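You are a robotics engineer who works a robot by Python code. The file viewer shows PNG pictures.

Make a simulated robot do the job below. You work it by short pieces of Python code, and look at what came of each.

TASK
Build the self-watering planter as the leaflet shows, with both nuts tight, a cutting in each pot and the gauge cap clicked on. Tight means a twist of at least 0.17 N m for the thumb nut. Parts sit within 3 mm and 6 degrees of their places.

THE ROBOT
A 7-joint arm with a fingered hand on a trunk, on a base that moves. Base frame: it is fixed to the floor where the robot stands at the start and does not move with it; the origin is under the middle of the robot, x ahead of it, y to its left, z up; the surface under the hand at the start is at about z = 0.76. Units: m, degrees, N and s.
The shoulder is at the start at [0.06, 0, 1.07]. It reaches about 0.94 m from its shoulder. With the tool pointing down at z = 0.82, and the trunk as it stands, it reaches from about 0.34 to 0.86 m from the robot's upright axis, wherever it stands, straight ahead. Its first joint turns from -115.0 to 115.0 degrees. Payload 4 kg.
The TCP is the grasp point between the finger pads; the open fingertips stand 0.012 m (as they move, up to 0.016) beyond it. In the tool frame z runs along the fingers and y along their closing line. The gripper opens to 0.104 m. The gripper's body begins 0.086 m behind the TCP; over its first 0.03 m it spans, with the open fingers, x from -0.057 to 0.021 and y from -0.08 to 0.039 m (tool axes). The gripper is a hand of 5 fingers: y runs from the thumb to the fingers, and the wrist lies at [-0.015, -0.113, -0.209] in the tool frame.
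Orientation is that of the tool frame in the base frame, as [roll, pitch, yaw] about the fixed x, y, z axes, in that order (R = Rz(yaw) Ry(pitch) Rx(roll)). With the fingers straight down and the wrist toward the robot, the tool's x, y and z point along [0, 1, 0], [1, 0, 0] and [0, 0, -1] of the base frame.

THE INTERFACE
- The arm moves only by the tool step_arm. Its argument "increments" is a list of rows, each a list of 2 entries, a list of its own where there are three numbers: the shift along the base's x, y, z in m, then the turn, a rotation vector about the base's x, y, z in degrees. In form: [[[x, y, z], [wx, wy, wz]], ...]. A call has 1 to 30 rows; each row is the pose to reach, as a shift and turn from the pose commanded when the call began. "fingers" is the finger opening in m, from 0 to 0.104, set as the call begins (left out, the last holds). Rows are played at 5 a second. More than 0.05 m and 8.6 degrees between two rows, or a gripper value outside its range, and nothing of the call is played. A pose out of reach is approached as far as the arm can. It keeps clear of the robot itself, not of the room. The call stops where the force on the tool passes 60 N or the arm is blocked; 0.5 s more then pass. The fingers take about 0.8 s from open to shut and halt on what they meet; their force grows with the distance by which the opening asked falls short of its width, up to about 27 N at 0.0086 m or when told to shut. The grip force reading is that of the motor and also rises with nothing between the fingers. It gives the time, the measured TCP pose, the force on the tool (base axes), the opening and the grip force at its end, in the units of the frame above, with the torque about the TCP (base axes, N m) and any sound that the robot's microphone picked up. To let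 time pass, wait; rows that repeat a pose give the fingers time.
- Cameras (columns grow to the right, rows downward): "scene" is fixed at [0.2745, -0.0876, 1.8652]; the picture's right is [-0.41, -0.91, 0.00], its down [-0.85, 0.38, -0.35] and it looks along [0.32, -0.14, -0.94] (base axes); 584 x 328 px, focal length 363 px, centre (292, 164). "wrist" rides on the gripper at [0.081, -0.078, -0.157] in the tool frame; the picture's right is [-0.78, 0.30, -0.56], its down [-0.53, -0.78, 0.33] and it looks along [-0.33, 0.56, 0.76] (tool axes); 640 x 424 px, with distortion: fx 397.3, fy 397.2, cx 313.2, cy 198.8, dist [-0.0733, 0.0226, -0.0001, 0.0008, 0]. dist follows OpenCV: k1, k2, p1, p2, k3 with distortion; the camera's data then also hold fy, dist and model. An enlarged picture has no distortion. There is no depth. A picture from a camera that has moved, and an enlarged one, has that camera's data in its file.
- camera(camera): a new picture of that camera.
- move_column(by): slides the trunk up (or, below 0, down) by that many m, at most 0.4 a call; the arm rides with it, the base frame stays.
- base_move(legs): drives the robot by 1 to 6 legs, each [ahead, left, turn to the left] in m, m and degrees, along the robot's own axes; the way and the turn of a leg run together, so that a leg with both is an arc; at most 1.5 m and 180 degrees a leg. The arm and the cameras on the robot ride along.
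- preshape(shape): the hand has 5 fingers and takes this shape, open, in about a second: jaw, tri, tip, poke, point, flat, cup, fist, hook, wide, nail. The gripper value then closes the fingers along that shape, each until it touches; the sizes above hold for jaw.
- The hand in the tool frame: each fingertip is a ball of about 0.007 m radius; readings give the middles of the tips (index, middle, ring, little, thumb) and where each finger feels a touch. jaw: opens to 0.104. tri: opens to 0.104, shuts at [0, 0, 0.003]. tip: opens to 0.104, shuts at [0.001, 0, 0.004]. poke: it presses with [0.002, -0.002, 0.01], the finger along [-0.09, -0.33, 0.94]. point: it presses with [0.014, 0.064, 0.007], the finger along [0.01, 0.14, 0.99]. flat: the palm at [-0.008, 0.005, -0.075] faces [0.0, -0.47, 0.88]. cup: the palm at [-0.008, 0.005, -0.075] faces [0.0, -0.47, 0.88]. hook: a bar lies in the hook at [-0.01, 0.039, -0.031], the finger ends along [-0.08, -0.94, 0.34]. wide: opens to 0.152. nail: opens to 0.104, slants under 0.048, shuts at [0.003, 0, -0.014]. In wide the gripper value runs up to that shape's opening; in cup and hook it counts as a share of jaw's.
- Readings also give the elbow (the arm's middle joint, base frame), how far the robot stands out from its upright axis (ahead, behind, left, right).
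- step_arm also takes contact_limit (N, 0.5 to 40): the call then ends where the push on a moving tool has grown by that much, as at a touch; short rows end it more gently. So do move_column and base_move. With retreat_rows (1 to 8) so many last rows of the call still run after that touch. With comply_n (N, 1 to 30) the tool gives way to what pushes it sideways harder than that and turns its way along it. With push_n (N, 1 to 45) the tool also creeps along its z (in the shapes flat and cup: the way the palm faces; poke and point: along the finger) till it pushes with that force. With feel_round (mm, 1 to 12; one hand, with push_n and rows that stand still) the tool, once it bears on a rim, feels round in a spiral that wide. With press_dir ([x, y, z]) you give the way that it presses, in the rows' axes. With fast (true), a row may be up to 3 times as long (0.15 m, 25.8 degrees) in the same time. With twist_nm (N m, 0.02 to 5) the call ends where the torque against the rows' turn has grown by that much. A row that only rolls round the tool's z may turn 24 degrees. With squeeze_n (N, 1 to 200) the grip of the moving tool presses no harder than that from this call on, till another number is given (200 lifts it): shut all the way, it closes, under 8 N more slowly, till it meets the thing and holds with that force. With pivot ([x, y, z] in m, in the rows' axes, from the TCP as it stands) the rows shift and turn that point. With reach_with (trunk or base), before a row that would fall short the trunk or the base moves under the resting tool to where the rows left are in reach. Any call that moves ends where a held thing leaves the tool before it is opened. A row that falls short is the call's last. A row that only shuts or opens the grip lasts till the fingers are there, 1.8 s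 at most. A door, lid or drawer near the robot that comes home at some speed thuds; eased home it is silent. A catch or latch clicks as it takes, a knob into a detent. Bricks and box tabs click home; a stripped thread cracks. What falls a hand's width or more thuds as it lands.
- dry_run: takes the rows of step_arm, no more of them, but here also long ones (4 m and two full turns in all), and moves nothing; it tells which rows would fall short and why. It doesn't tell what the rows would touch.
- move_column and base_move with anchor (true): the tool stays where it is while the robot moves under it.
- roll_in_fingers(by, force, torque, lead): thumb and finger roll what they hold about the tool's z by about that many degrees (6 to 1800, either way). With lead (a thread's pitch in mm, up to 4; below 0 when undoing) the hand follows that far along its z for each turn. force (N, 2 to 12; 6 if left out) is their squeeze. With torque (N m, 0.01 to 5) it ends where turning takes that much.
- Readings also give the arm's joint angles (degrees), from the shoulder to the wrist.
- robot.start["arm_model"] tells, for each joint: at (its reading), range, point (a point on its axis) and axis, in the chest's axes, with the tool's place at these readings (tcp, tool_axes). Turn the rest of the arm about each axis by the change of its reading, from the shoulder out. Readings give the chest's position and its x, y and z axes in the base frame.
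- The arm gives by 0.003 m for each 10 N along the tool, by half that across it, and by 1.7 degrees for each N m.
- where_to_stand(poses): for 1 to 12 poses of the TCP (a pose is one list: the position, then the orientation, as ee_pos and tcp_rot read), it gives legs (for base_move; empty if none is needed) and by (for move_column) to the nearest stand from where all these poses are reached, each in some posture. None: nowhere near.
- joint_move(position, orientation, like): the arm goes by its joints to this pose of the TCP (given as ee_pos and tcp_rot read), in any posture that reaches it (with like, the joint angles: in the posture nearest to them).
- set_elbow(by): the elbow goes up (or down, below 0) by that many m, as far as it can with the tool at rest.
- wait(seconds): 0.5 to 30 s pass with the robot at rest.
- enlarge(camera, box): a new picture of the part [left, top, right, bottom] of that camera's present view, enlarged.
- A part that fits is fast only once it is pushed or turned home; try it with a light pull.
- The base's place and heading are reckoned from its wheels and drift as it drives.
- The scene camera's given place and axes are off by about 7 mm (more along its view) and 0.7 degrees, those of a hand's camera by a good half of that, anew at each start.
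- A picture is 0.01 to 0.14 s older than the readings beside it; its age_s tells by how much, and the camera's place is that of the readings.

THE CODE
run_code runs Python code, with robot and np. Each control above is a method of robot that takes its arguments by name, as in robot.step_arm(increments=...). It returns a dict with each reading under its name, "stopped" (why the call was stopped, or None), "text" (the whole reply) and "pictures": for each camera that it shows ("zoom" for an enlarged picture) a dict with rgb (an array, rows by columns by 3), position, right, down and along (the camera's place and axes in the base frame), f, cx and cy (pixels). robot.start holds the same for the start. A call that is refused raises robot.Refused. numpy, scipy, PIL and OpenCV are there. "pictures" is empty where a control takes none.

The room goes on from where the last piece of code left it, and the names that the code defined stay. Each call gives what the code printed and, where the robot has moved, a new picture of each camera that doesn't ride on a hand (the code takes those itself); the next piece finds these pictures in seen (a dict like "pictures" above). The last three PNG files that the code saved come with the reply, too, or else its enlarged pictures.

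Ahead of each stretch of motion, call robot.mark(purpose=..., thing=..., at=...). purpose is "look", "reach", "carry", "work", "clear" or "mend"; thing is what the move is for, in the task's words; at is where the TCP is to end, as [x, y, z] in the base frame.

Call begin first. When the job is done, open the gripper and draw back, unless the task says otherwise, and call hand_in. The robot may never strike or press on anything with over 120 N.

Request:
begin()

```text
The code runs in /workdir/runs/start0.
time_s: 0.0
ee_pos: [0.4122, -0.247, 1.0127]
tcp_rot: [-180.0, 0.0, 90.1]
contact_force: [-0.7, -0.2, -0.8]
wrist_torque: [0.0, 0.04, -0.01]
grip_width: 0.1035
grip_force: 0.1
shape: jaw
fingertips: [[0.0063, 0.0579, 0.0031], [-0.0113, 0.0586, 0.0038], [-0.0282, 0.0587, 0.0001], [-0.0427, 0.0565, -0.0192], [0.0001, -0.0584, 0.0021]]
joint angles: [107.5, 24.3, 71.8, 113.4, 2.8, 30.0, -45.3]
elbow: [0.0188, -0.1382, 1.3915]
trunk travel left (down, up): [-0.65, 0.34]
robot x, y, heading: [0.0016, 0.0018, -0.1]
stands out: [0.488, 0.276, 0.276, 0.321]
chest position: [0.0011, -0.0008, 1.0693]
chest axes: [[1.0, 0.0, -0.0005], [0.0, 1.0, 0.0003], [0.0005, -0.0003, 1.0]]
at 0 s; pictures: scene
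```

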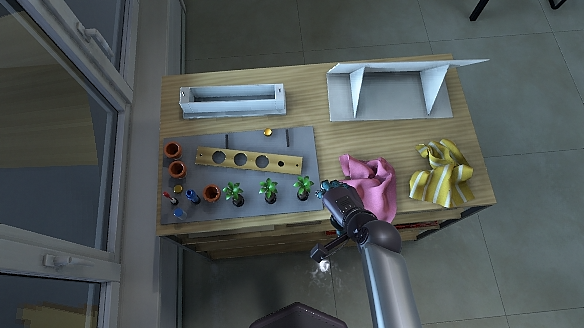

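```python
from PIL import Image
import os
def save(p,name):
    Image.fromarray(np.asarray(p['rgb']).astype(np.uint8)).save(name)
print(robot.start.keys())
print(robot.start['arm_model'])
r=robot.camera(camera='wrist'); save(r['pictures']['wrist'],'w0.png'); print(r['text'])
r=robot.enlarge(camera='scene',box=[150,115,330,235]); save(r['pictures']['zoom'],'z1.png'); print(r['text'])
r=robot.enlarge(camera='scene',box=[315,45,495,135]); save(r['pictures']['zoom'],'z2.png')
print({k:v for k,v in r['pictures']['zoom'].items() if k!='rgb'})
```

```text
dict_keys(['stopped', 'text', 'time_s', 'ee_pos', 'tcp_rot', 'contact_force', 'wrist_torque', 'grip_width', 'grip_force', 'shape', 'fingertips', 'joint angles', 'elbow', 'trunk travel left (down, up)', 'robot x, y, heading', 'stands out', 'chest position', 'chest axes', 'pictures', 'arm_model'])
{'at': [107.5, 24.26, 71.82, 113.38, 2.79, 30.04, -45.33], 'range': [[-112.0, 112.0], [-18.0, 155.0], [-147.0, 147.0], [2.0, 152.0], [-164.0, 164.0], [-115.0, 115.0], [-172.0, 172.0]], 'point': [[0.0595, 0.0003, -0.0999], [0.0595, 0.0004, 0.0001], [0.0465, -0.0408, 0.0959], [0.0161, -0.1367, 0.3193], [0.106, -0.1765, 0.2656], [0.297, -0.2612, 0.1516], [0.3391, -0.2612, 0.0957]], 'axis': [[0.0005, -0.0003, -1.0], [0.9537, -0.3007, 0.0005], [-0.124, -0.3916, 0.9117], [0.5578, 0.7324, 0.3904], [0.8025, -0.3559, -0.479], [0.5675, 0.7032, 0.4283], [0.6023, 0.0, -0.7982]], 'slides': [False, False, False, False, False, False, False], 'tcp': [0.4106, -0.2462, -0.0576], 'tool_axes': [[-0.0003, 1.0, -0.0002], [1.0, 0.0003, 0.0007], [0.0007, -0.0002, -1.0]]}
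taken
2.73 times; it has an f, cx and cy of its own
{'position': array([ 0.2745, -0.0876,  1.8652]), 'right': array([-0.4095, -0.9123,  0.    ]), 'down': array([-0.8536,  0.3832, -0.3529]), 'along': array([ 0.3219, -0.1445, -0.9357]), 'f': 1177.1, 'cx': -74.6, 'cy': 404.1, 'age_s': 0.111}
at 0 s; pictures: w0.png, z1.png, z2.png
```

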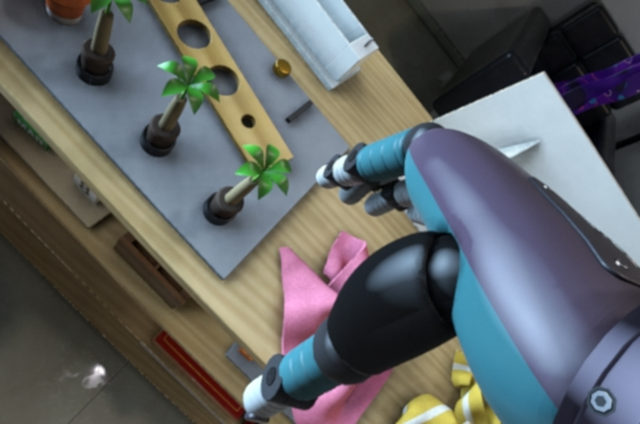

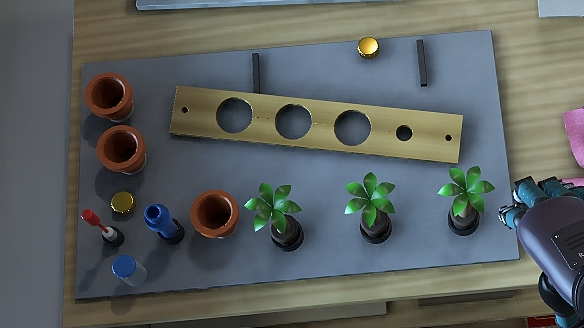

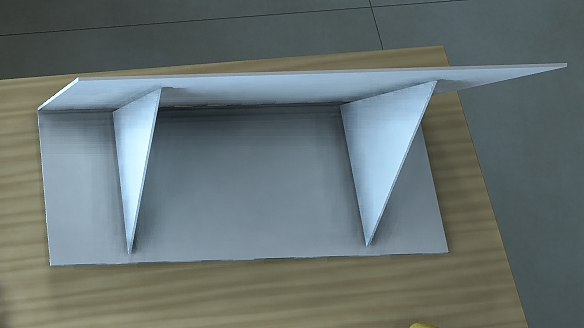

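```python
def zoom(cam,box,name):
    r=robot.enlarge(camera=cam,box=box); p=r['pictures']['zoom']; save(p,name); return p
zA=zoom('scene',[170,70,300,135],'z1.png')
zB=zoom('scene',[155,135,255,230],'z2.png')
zC=zoom('scene',[235,120,335,215],'z3.png')
for z in (zA,zB,zC): print(z['rgb'].shape,z['f'],z['cx'],z['cy'])
```

```text
(328, 584, 3) 1629.9 548.1 440.3
(328, 584, 3) 1252.7 592.4 100.1
(328, 584, 3) 1252.7 316.2 151.9
at 0 s; pictures: z1.png, z2.png, z3.png
```

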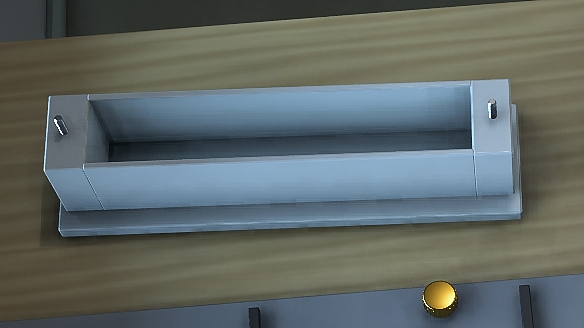

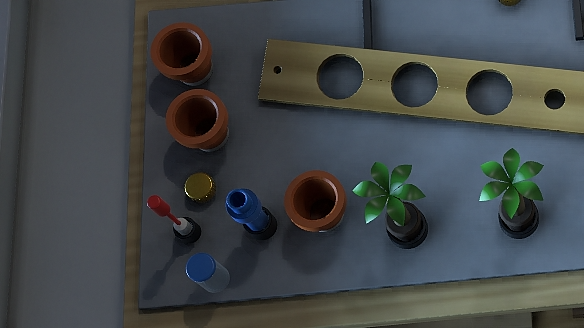

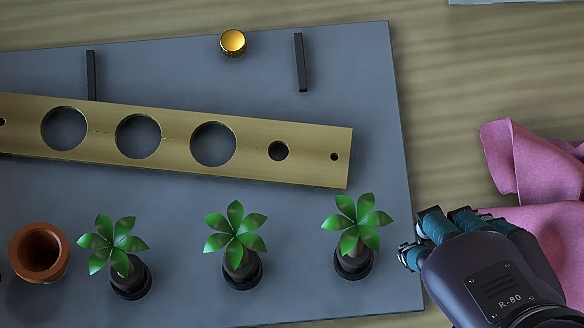

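```python
import cv2
from scipy.spatial.transform import Rotation as Rot
np.set_printoptions(precision=4,suppress=True,linewidth=150)
def ray(p,u,v):
    if 'dist' in p and p['dist'] is not None:
        K=np.array([[p['f'],0,p['cx']],[0,p.get('fy',p['f']),p['cy']],[0,0,1]])
        x,y=cv2.undistortPoints(np.array([[[u,v]]],float),K,np.array(p['dist'],float)).ravel()
    else:
        x=(u-p['cx'])/p['f']; y=(v-p['cy'])/p['f']
    d=np.array(p['right'])*x+np.array(p['down'])*y+np.array(p['along'])
    return np.array(p['position'],float),d/np.linalg.norm(d)
def hit(p,u,v,z):
    o,d=ray(p,u,v); return o+d*(z-o[2])/d[2]
def proj(p,X):
    X=np.array(X,float)-np.array(p['position'])
    x=X@p['right']; y=X@p['down']; z=X@p['along']
    if 'dist' in p and p['dist'] is not None:
        K=np.array([[p['f'],0,p['cx']],[0,p.get('fy',p['f']),p['cy']],[0,0,1]])
        return cv2.projectPoints(np.array([[x,y,z]]),np.zeros(3),np.zeros(3),K,np.array(p['dist'],float))[0].ravel()
    return np.array([p['cx']+p['f']*x/z,p['cy']+p['f']*y/z])
S0=robot.start['pictures']['scene']
print({k:v for k,v in S0.items() if k!='rgb'})
W0=robot.camera(camera='wrist')['pictures']['wrist']
print({k:v for k,v in W0.items() if k!='rgb'})
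for n,(u,v) in dict(tabFL=(161,76),tabFR=(452,54),tabNR=(496,204),tabNL=(157,235),matFL=(164,138),matFR=(313,126),matNR=(323,209),matNL=(161,224),stNL=(330,121),stNR=(453,117),stFL=(327,73),stFR=(444,72)).items():
    print(n,hit(S0,u,v,0.76))
for n,(u,v) in dict(topL=(338,63),topR=(490,59)).items():
    for z in (0.9,1.0,1.05): print(n,hit(S0,u,v,z))
zz=zoom('wrist',[400,40,640,260],'z1.png')
Image.fromarray(S0['rgb']).resize((1752,984),Image.LANCZOS).save('s0big.png')
```

```text
{'position': array([ 0.2745, -0.0876,  1.8652]), 'right': array([-0.4095, -0.9123,  0.    ]), 'down': array([-0.8536,  0.3832, -0.3529]), 'along': array([ 0.3219, -0.1445, -0.9357]), 'f': 362.8, 'cx': 292.0, 'cy': 164.0, 'age_s': 0.111}
{'position': array([ 0.3334, -0.1661,  1.1681]), 'right': array([ 0.2966, -0.776 ,  0.5566]), 'down': array([-0.777 , -0.535 , -0.3316]), 'along': array([ 0.5551, -0.3341, -0.7618]), 'f': 397.3, 'cx': 313.2, 'cy': 198.8, 'fy': 397.2, 'dist': array([-0.0733,  0.0226, -0.0001,  0.0008,  0.    ]), 'model': 'radial', 'age_s': 0.115}
tabFL [1.1544 0.032  0.76  ]
tabFR [ 0.8081 -0.9718  0.76  ]
tabNR [ 0.2717 -0.7853  0.76  ]
tabNL [0.6124 0.2094 0.76  ]
matFL [0.9149 0.0944 0.76  ]
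matFR [ 0.7511 -0.3796  0.76  ]
matNR [ 0.4788 -0.285   0.76  ]
matNL [0.6398 0.1884 0.76  ]
stNL [ 0.7446 -0.4406  0.76  ]
stNR [ 0.5859 -0.8314  0.76  ]
stFL [ 0.9222 -0.5163  0.76  ]
stFR [ 0.7536 -0.9024  0.76  ]
topL [ 0.8595 -0.5104  0.9   ]
topL [ 0.7989 -0.4666  1.    ]
topL [ 0.7686 -0.4447  1.05  ]
topR [ 0.6745 -0.9599  0.9   ]
topR [ 0.6331 -0.8695  1.    ]
topR [ 0.6123 -0.8243  1.05  ]
at 0 s; pictures: z1.png, s0big.png
```

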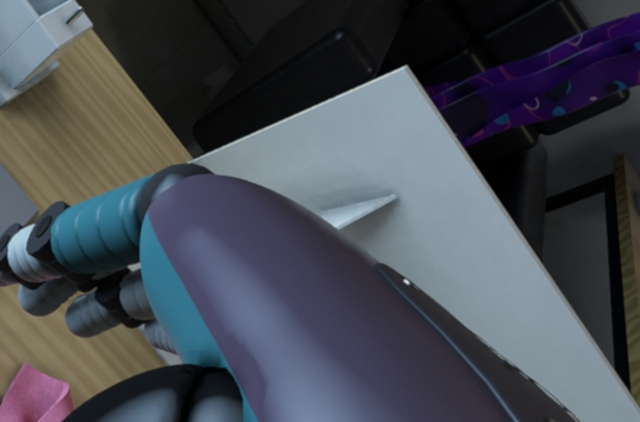

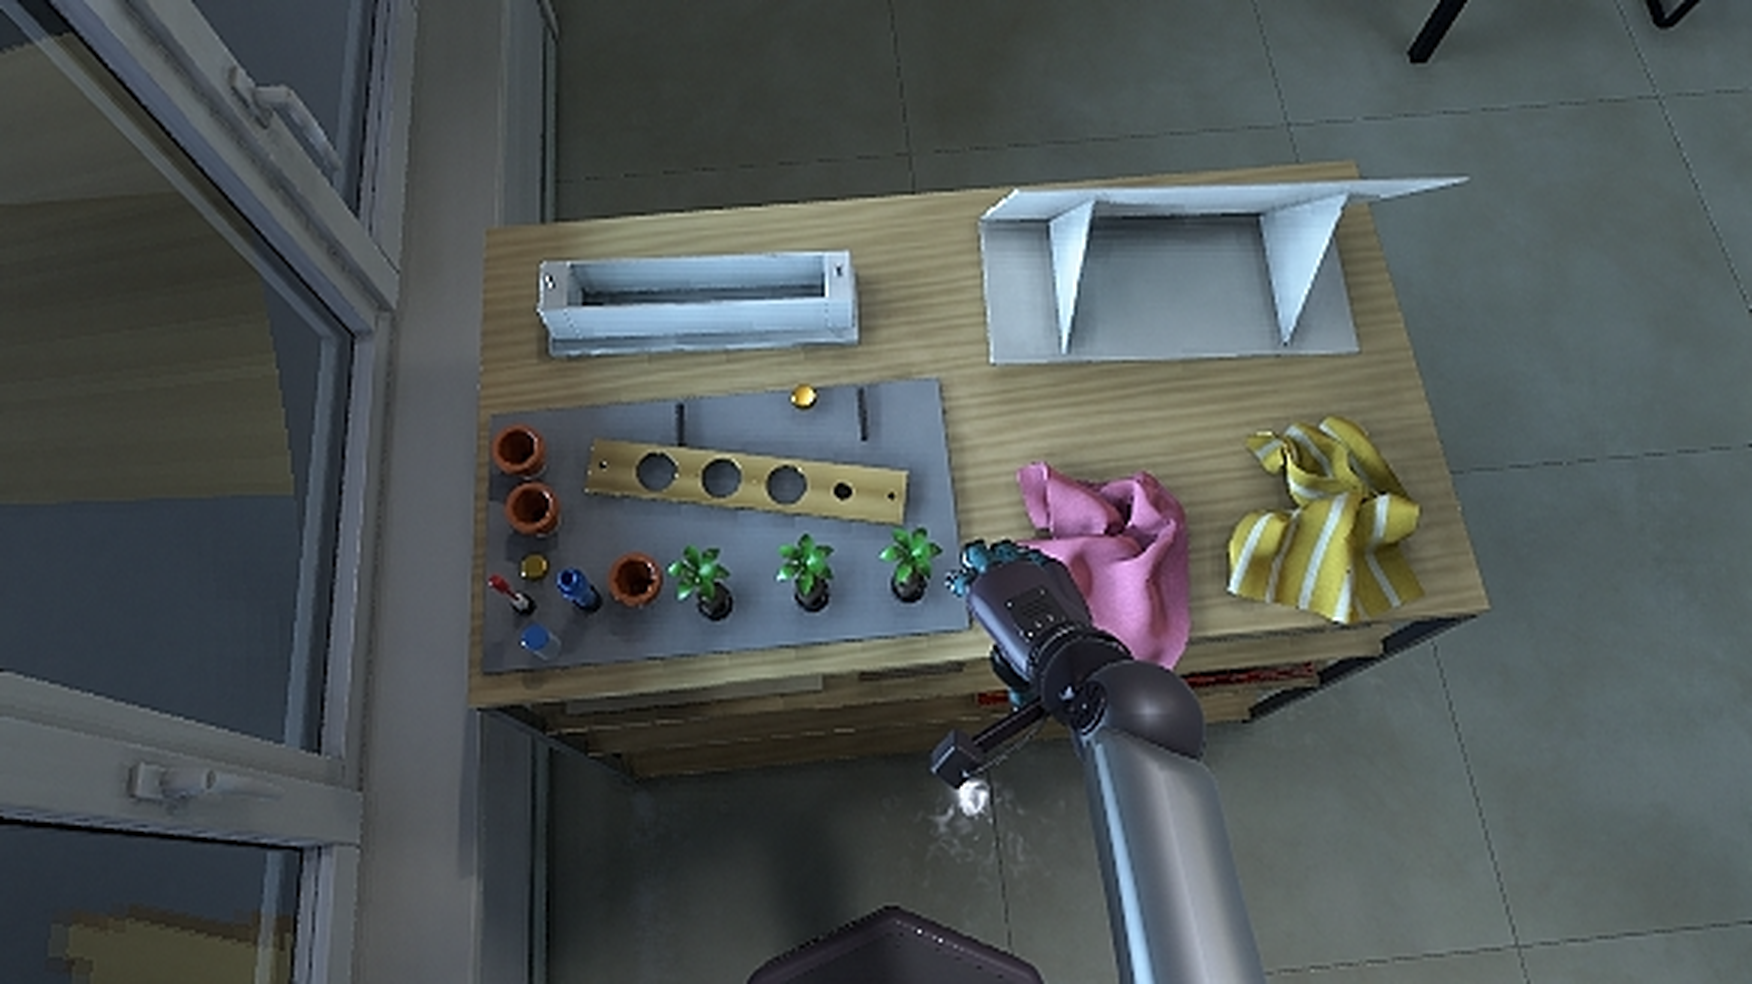

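```python
def zc(cam,u,v,k=6):
    W,H=(584,328) if cam=='scene' else (640,424)
    w=W/k;h=H/k
    l=min(max(u-w/2,0),W-w); t=min(max(v-h/2,0),H-h)
    return robot.enlarge(camera=cam,box=[l,t,l+w,t+h])['pictures']['zoom']
def show(p,name,s=2,gain=1.0,gamma=1.0):
    a=np.asarray(p['rgb'] if isinstance(p,dict) else p).astype(float)
    a=255*np.clip(a*gain/255,0,1)**gamma
    im=Image.fromarray(a.astype(np.uint8)); im=im.resize((int(im.width*s),int(im.height*s)),Image.BICUBIC); im.save(name)
Z0={}
for n,(u,v) in dict(gauge=(195,198),pots=(195,158),plank=(265,150),cut=(270,192),trL=(205,100),trR=(265,100)).items():
    Z0[n]=zc('scene',u,v)
show(Z0['gauge'],'z1.png',2.5,gamma=0.7); show(Z0['pots'],'z2.png',2.5,gamma=0.7); show(Z0['plank'],'z3.png',2.5,gamma=0.7)
```

```text
at 0 s; pictures: z1.png, z2.png, z3.png
```

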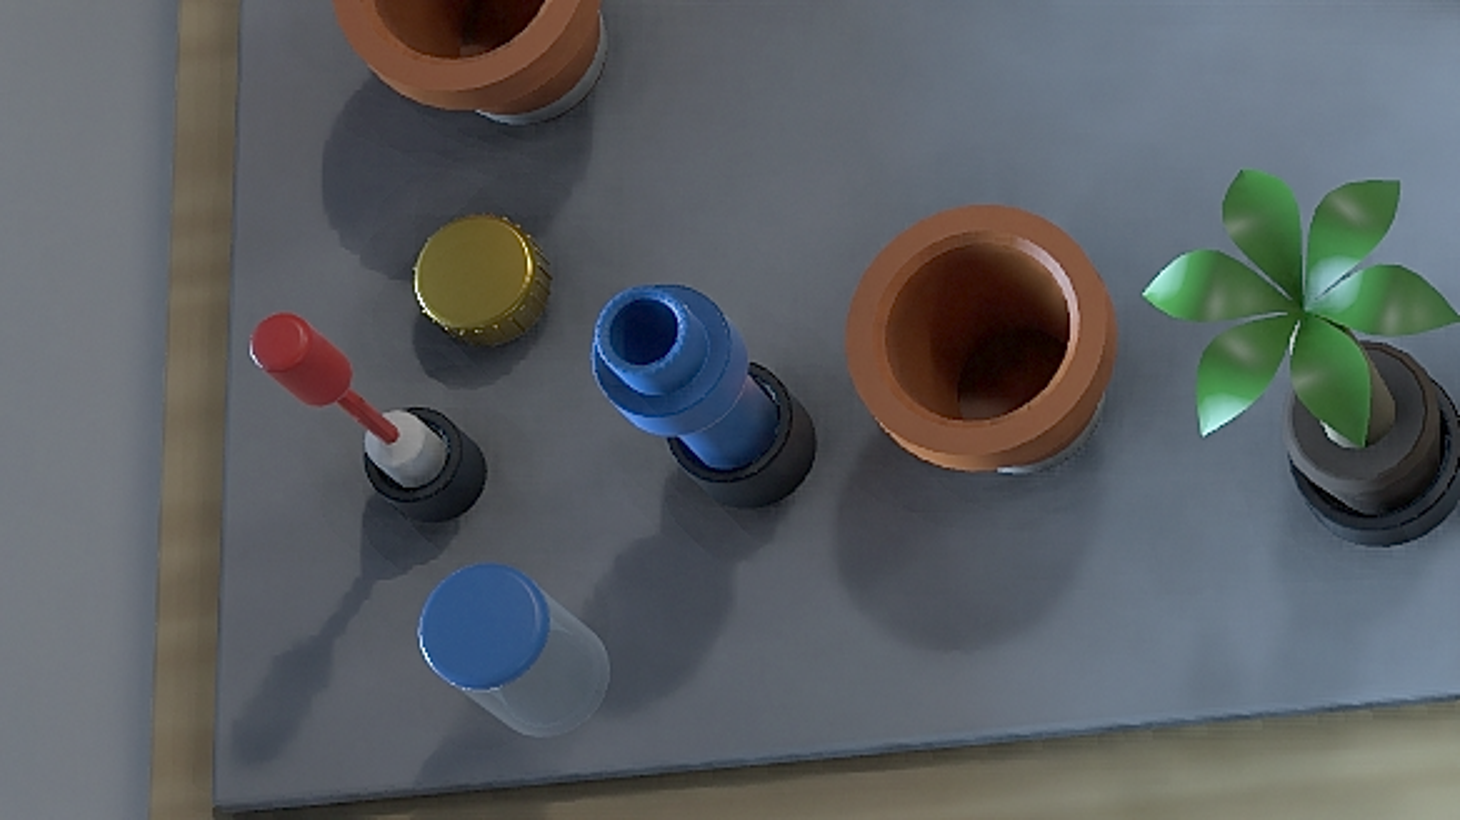

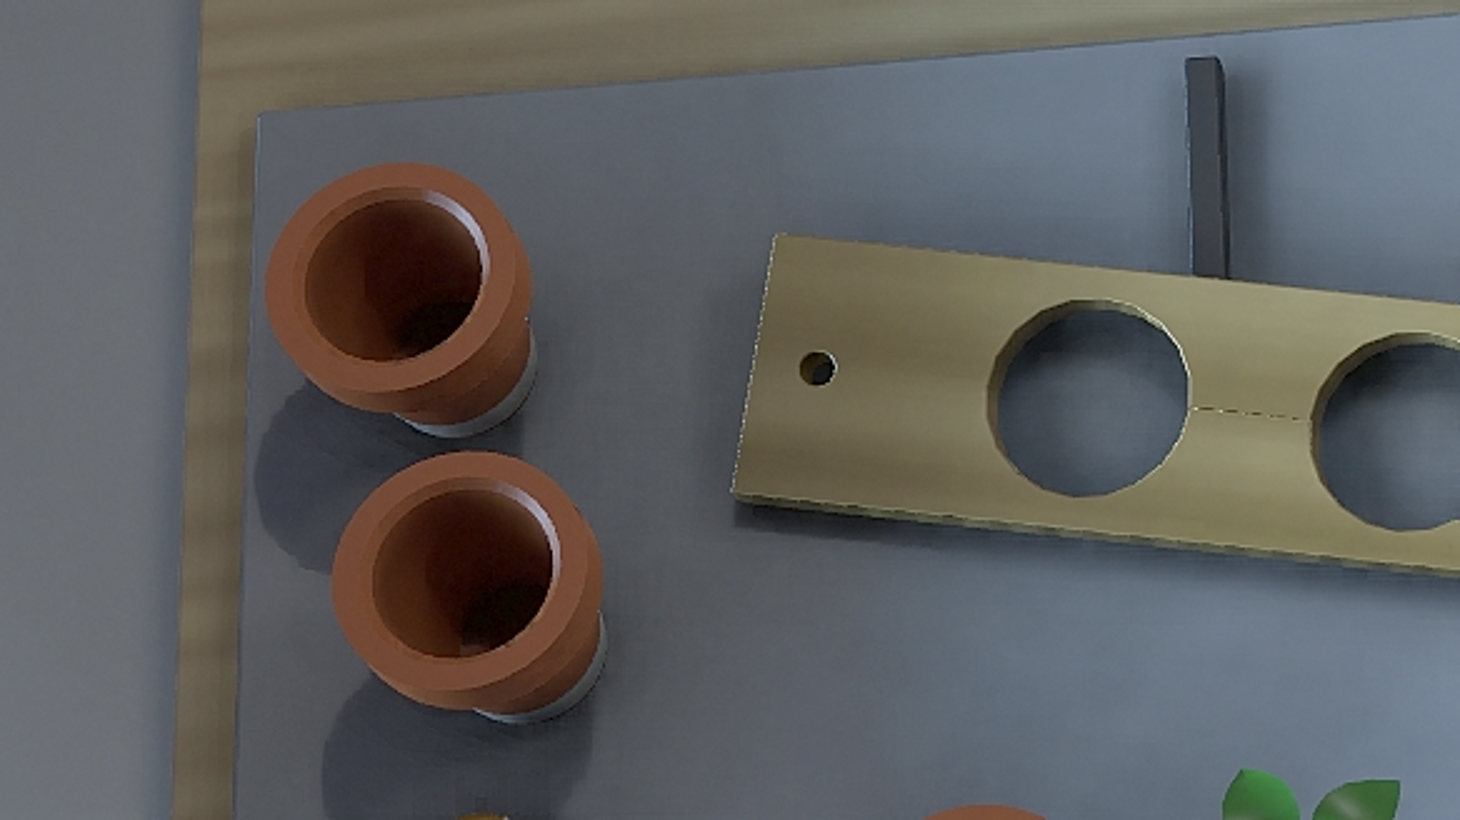

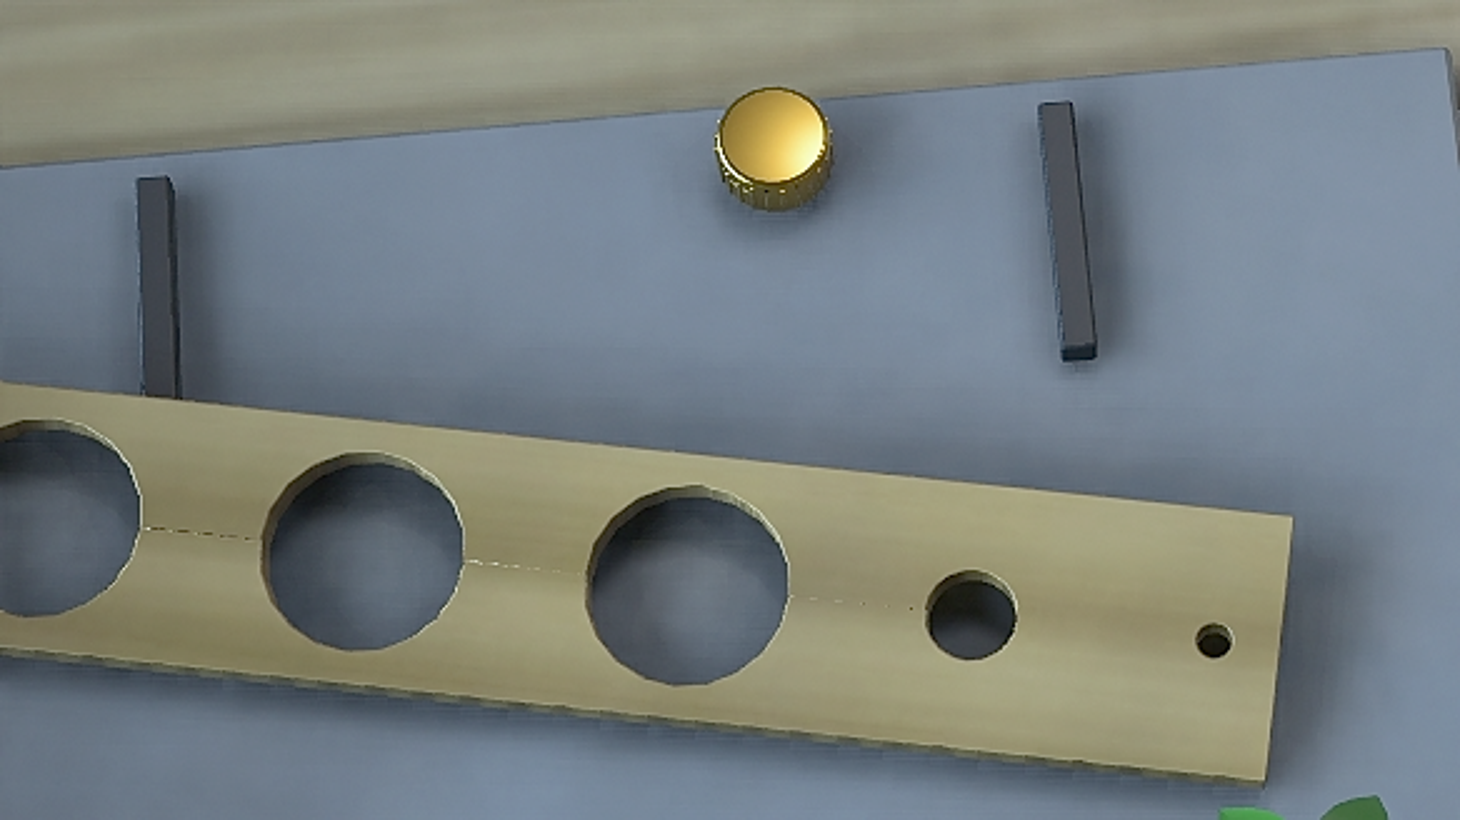

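```python
Z0['w_cut']=zc('wrist',250,175,4); Z0['w_nut']=zc('wrist',305,70,3.5); Z0['w_pl']=zc('wrist',130,60,2.6)
show(Z0['w_cut'],'z1.png',2,gamma=0.8); show(Z0['w_nut'],'z2.png',2,gamma=0.8); show(Z0['w_pl'],'z3.png',2,gamma=0.8)
```

```text
at 0 s; pictures: z1.png, z2.png, z3.png
```

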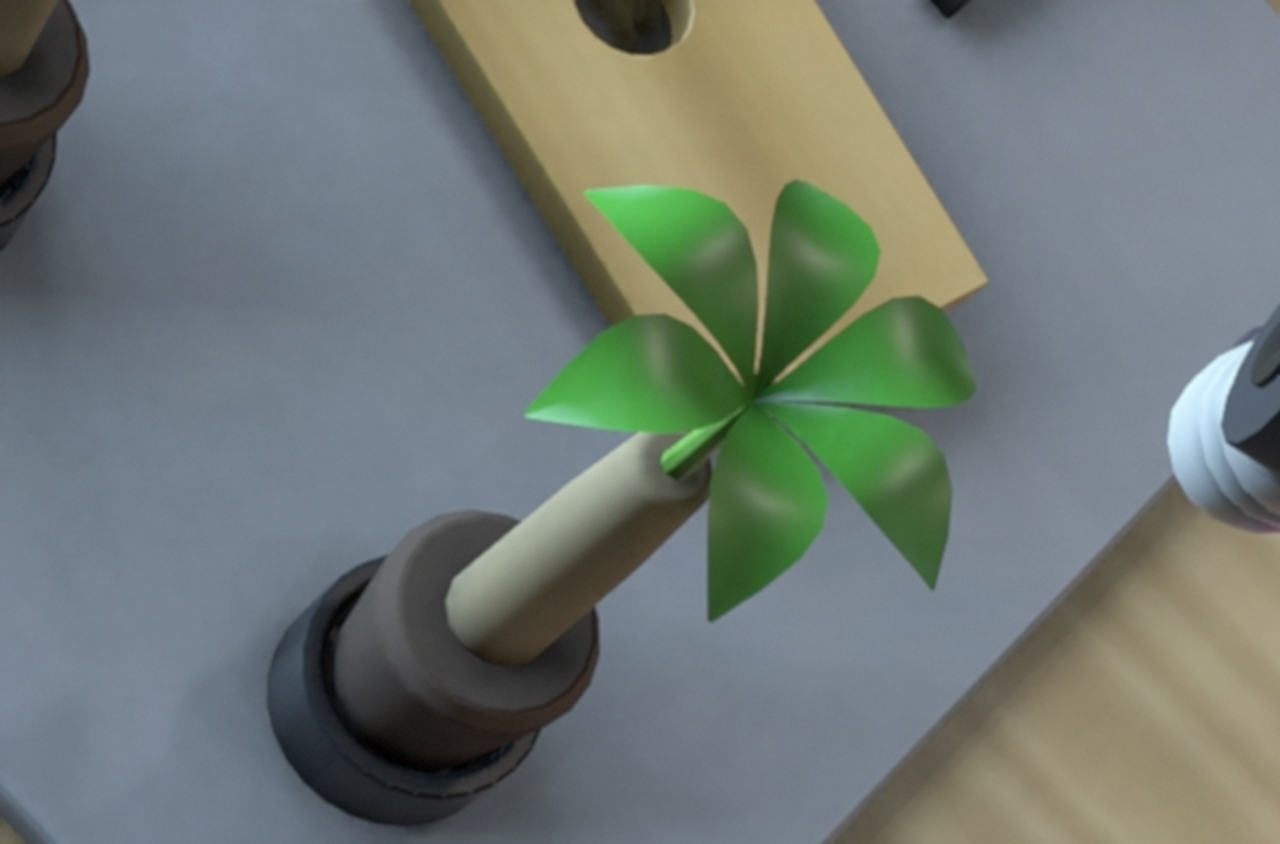

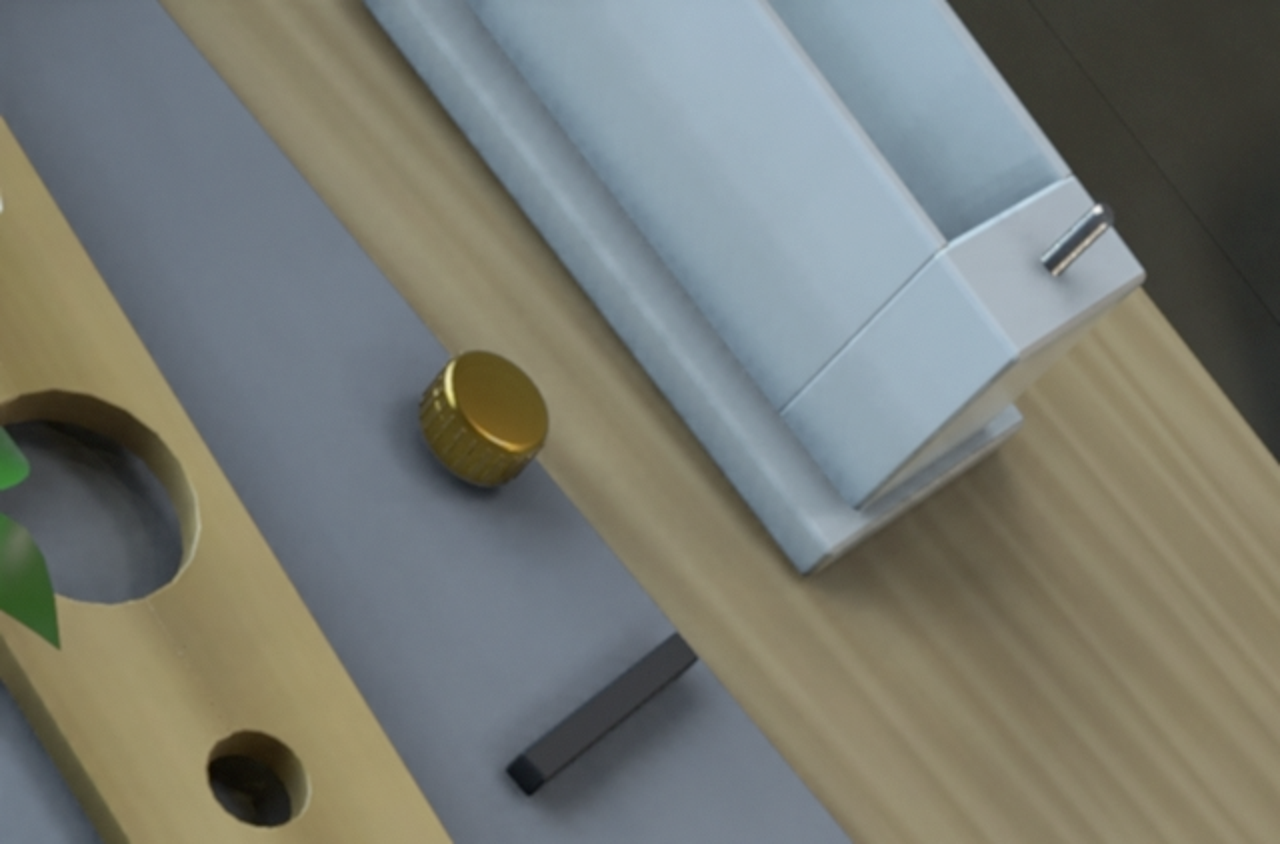

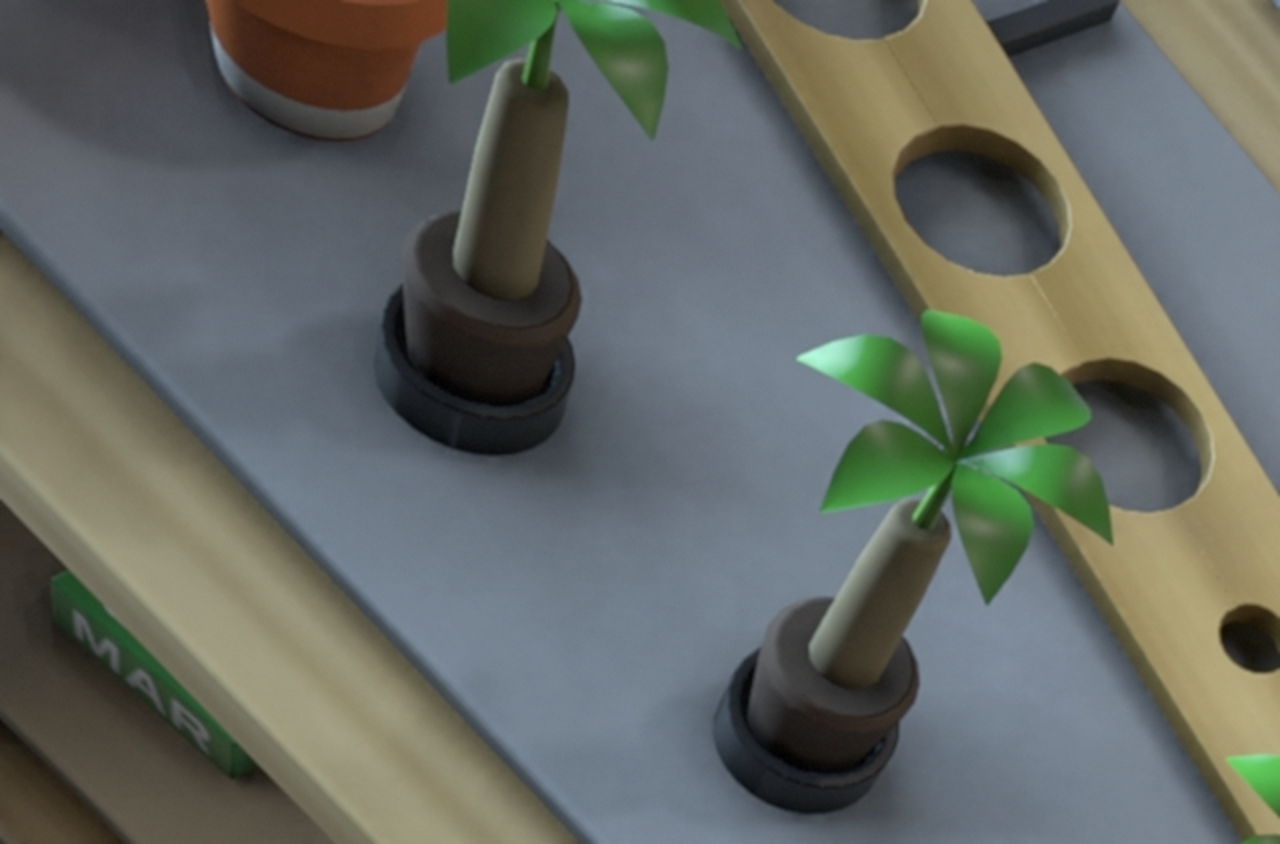

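```python
def tri(obs):
    A=np.zeros((3,3));b=np.zeros(3);rs=[]
    for p,u,v in obs:
        o,d=ray(p,u,v); M=np.eye(3)-np.outer(d,d); A+=M; b+=M@o; rs.append((o,M))
    X=np.linalg.solve(A,b)
    return X,[round(float(np.linalg.norm(M@(X-o)))*1000,2) for o,M in rs]
print('nut',tri([(Z0['plank'],773/2.5,135/2.5),(Z0['w_nut'],498/2,401/2)]))
print('ghole',tri([(Z0['plank'],971/2.5,615/2.5),(Z0['w_nut'],259/2,778/2)]))
print('corner',tri([(Z0['plank'],1293/2.5,517/2.5),(Z0['w_cut'],988/2,282/2)]))
print('matNR',tri([(S0,323,209.5),(W0,224,278)]))
print('leaf top L',tri([(S0,338.5,63),(W0,546,71)]))
print('hole2',tri([(Z0['plank'],363/2.5,551/2.5),(Z0['w_pl'],982/2,200/2)]))
show(Z0['trL'],'z1.png',2.5);show(Z0['trR'],'z2.png',2.5);show(Z0['cut'],'z3.png',2.5,gamma=0.7)
AM=robot.start['arm_model']
def fk(q,allp=False):
    T=np.eye(4); pts=[]
    for i in range(7):
        a=np.array(AM['axis'][i]); a=a/np.linalg.norm(a); p=np.array(AM['point'][i])
        pts.append(T[:3,:3]@p+T[:3,3])
        R=Rot.from_rotvec(a*np.radians(q[i]-AM['at'][i])).as_matrix()
        M=np.eye(4);M[:3,:3]=R;M[:3,3]=p-R@p
        T=T@M
    P=T[:3,:3]@np.array(AM['tcp'])+T[:3,3]; R=T[:3,:3]@np.array(AM['tool_axes']).T
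    return (P,R,np.array(pts)) if allp else (P,R)
print(fk(AM['at'],True))
print(fk([0,0,0,0,0,0,0],True))
```

```text
nut (array([ 0.7875, -0.2254,  0.7738]), [4.52, 4.52])
ghole (array([ 0.6661, -0.2212,  0.7714]), [3.63, 3.63])
corner (array([ 0.6585, -0.2941,  0.7733]), [3.09, 3.09])
matNR (array([ 0.4818, -0.2867,  0.7397]), [1.37, 1.37])
leaf top L (array([ 0.7857, -0.4549,  1.0234]), [3.14, 3.14])
hole2 (array([ 0.7306, -0.1063,  0.7742]), [4.89, 4.89])
(array([ 0.4106, -0.2462, -0.0576]), array([[-0.0003,  1.    ,  0.0007],
       [ 1.    ,  0.0003, -0.0002],
       [-0.0002,  0.0007, -1.    ]]), array([[ 0.0595,  0.0003, -0.0999],
       [ 0.0595,  0.0004,  0.0001],
       [ 0.0465, -0.0408,  0.0959],
       [ 0.0161, -0.1367,  0.3193],
       [ 0.106 , -0.1765,  0.2656],
       [ 0.297 , -0.2612,  0.1516],
       [ 0.3391, -0.2612,  0.0957]]))
(array([0.0943, 0.0157, 0.9357]), array([[-0.0001, -0.799 ,  0.6014],
       [ 1.    ,  0.0001,  0.0003],
       [-0.0003,  0.6014,  0.799 ]]), array([[ 0.0595,  0.0003, -0.0999],
       [ 0.0594,  0.0004,  0.0001],
       [ 0.0594,  0.0004,  0.1052],
       [ 0.0592,  0.0005,  0.3502],
       [ 0.0592,  0.0006,  0.4622],
       [ 0.0591,  0.0007,  0.7002],
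       [ 0.0591,  0.0007,  0.7702]]))
at 0 s; pictures: z1.png, z2.png, z3.png
```

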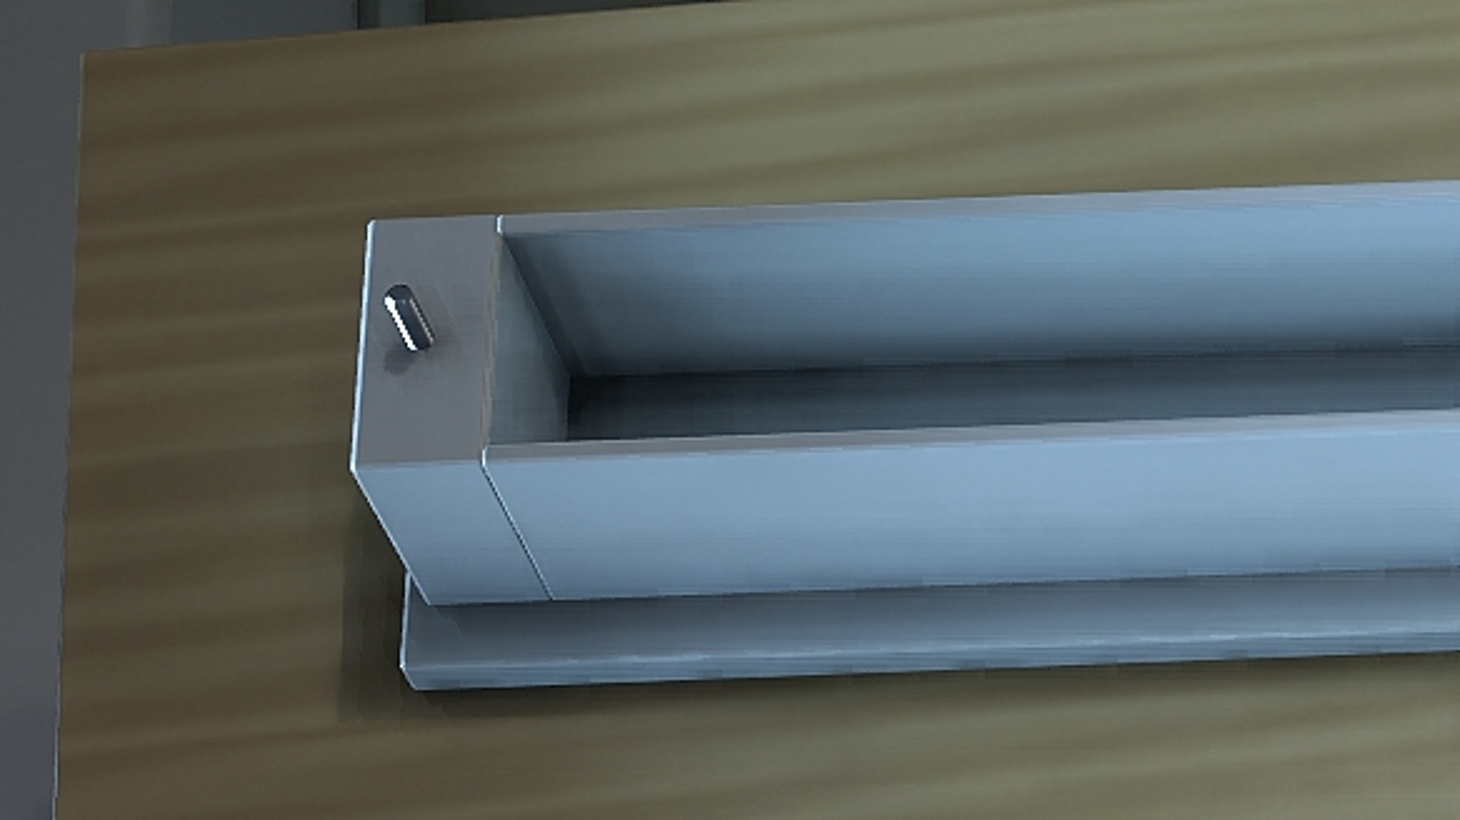

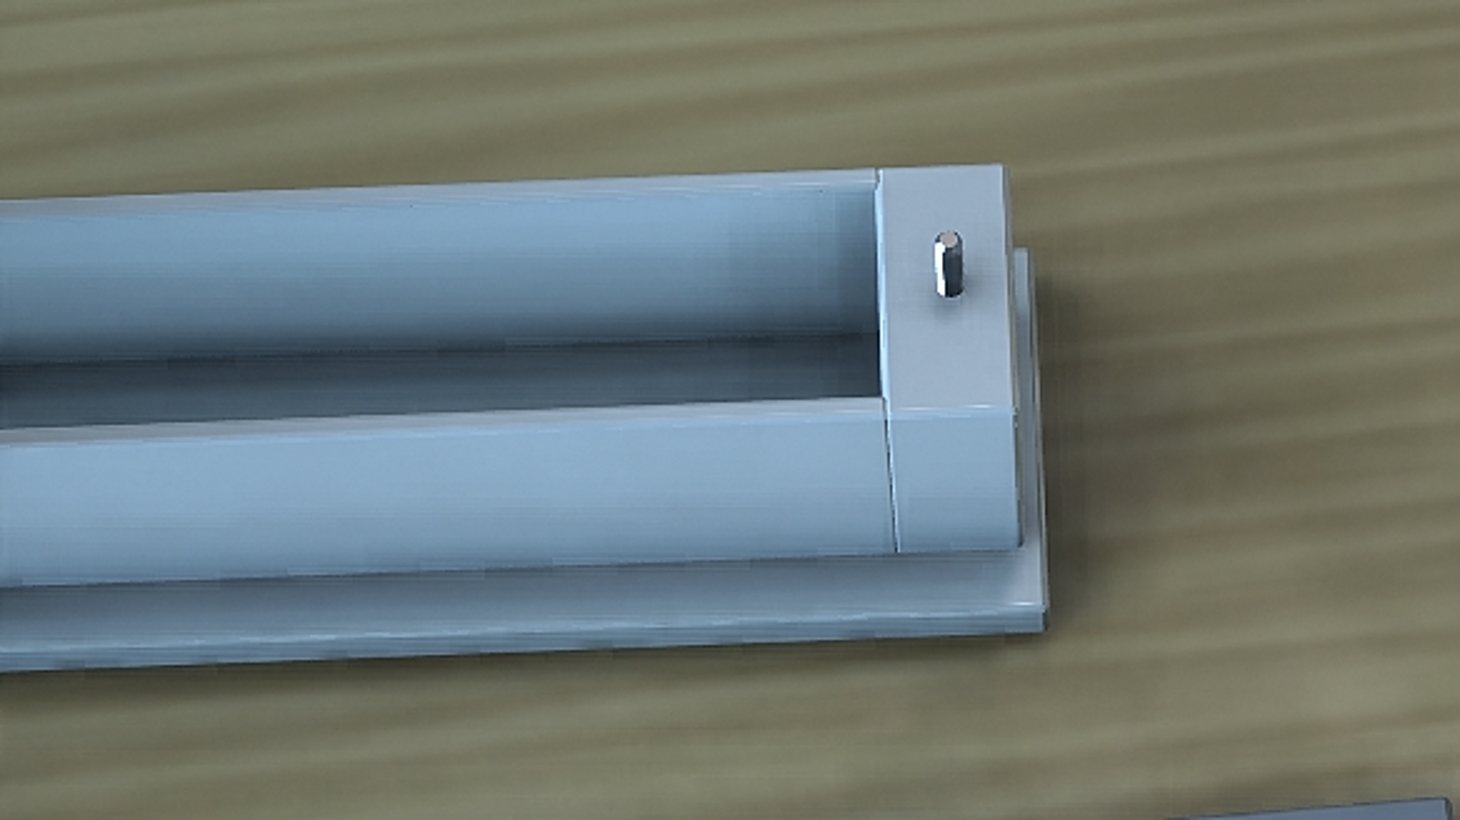

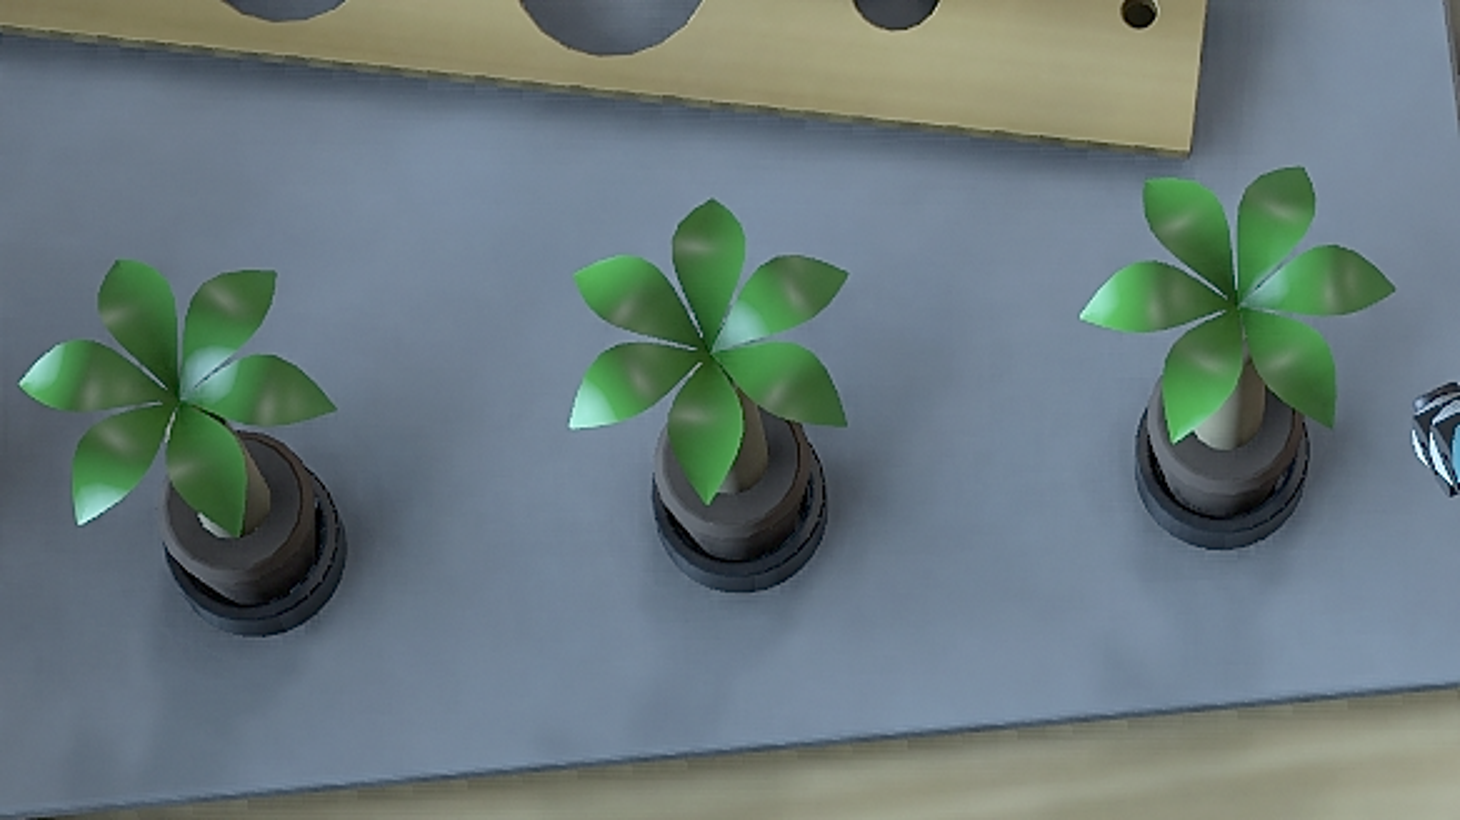

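```python
from scipy.optimize import minimize, least_squares
def R_of(rpy): return Rot.from_euler('xyz',rpy,degrees=True).as_matrix()
def rpy_of(R): return Rot.from_matrix(R).as_euler('xyz',degrees=True)
R0=R_of(robot.start['tcp_rot']); P0=np.array(robot.start['ee_pos'])
CAM_R=R0.T@np.array([W0['right'],W0['down'],W0['along']]).T; CAM_P=R0.T@(W0['position']-P0)
print(CAM_R,CAM_P)
ta=np.array([0.946,-0.324,0]); tb=np.array([0.324,0.946,0])
LC=np.array([[0.786,-0.455,1.023],[0.623,-0.848,1.023],[0.754,-0.902,0.76],[0.922,-0.516,0.76]]); Ln=np.array([0.80,-0.34,0.49])
def Rz(d): return Rot.from_euler('z',d,degrees=True).as_matrix()
rng=np.array(AM['range'])
poly=np.array([[15,15],[625,15],[560,115],[330,115],[300,170],[290,300],[230,380],[230,410],[15,410]],np.float32)
def viewcost(x,base,head,det=False):
    q=x[:7]*100; h=x[7]
    P,R,pts=fk(q,True); Rb=Rz(head); o=base+np.array([0,0,1.069+h])
    P=Rb@P+o; R=Rb@R; pts=pts@Rb.T+o
    C=P+R@CAM_P; RC=R@CAM_R
    c=0; sc=[];uv=[]
    for X in LC:
        d=X-C; dist=np.linalg.norm(d); cs=-(d@Ln)/dist; sc.append(cs)
        k=RC.T@d; zz=max(k[2],0.02); u=313+397*k[0]/zz; v=199+397*k[1]/zz; uv.append((u,v))
    uv=np.array(uv)
    for U in list(uv)+list((uv+np.roll(uv,1,0))/2):
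        dd=cv2.pointPolygonTest(poly,(float(U[0]),float(U[1])),True); c+=(min(dd,0)/100)**2
    c-=min(sc)+np.mean(sc)
    c+=100*max(0,1.13-P[2])**2
    c+=0.3*(1+R[2,2])**2*0.2+0.02*np.sum((x[:7]-np.array(AM['at'])/100)**2)*0.3
    if det: return P,R,C,np.degrees(np.arccos(sc)),uv,pts
    return c
np.random.seed(0)
sols={}
for b in (0.05,-0.1,-0.35):
    base=0.19*ta+b*tb; best=None
    for k in range(12):
        x0=np.r_[np.array([40,70,90,30,0,60,0])/100+np.random.randn(7)*np.array([.2,.1,.5,.1,.8,.3,1.2]),0.3]
        bd=[((lo+12)/100,(hi-12)/100) for lo,hi in rng]+[(0,0.32)]; bd[3]=(0.22,1.4)
        x0=np.clip(x0,[a for a,_ in bd],[a for _,a in bd])
        s=minimize(viewcost,x0,args=(base,-19),bounds=bd,method='L-BFGS-B',options=dict(maxiter=80,eps=1e-4))
        if best is None or s.fun<best.fun: best=s
    P,R,C,ang,uv,pts=viewcost(best.x,base,-19,True); sols[b]=best.x
    print(b,best.fun,best.x*100,'\n P',P,rpy_of(R),'C',C,ang,uv.round().tolist())
```

```text
[[-0.7765 -0.5336 -0.3351]
 [ 0.2952 -0.7779  0.5545]
 [-0.5566  0.3316  0.7618]] [ 0.081  -0.0787 -0.1554]
0.05 -0.8233753542247068 [   3.1494   80.0281  -76.8598   22.     -130.8467  -82.1908  -95.0507   32.    ] 
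 P [ 0.8237 -0.4929  1.2555] [-169.286    -9.2888  -35.6299] C [ 0.895  -0.4844  1.4337] [45.5193 61.1708 68.0497 63.8225] [[271.0, 326.0], [341.0, 11.0], [214.0, 75.0], [132.0, 299.0]]
-0.1 -0.9269555926681833 [ 22.1674  78.9338  72.4854  22.     -92.0066  91.2458  93.7817  32.    ] 
 P [ 0.7962 -0.5856  1.2505] [-165.0605   -4.1623  -24.162 ] C [ 0.8733 -0.5808  1.4264] [44.0157 55.6892 65.3275 62.533 ] [[216.0, 411.0], [376.0, 72.0], [234.0, 91.0], [91.0, 312.0]]
-0.35 -1.0194526102512498 [ 12.0224  76.2912  49.928   22.     -53.5117  88.9579  90.9901  32.    ] 
 P [ 0.7722 -0.6658  1.2297] [-148.4939   -0.3256  -15.2429] C [ 0.8457 -0.7005  1.4037] [45.9368 47.4391 61.9338 61.9329] [[162.0, 411.0], [429.0, 89.0], [277.0, 48.0], [88.0, 250.0]]
at 0 s; pictures: none, as the robot has not moved
```

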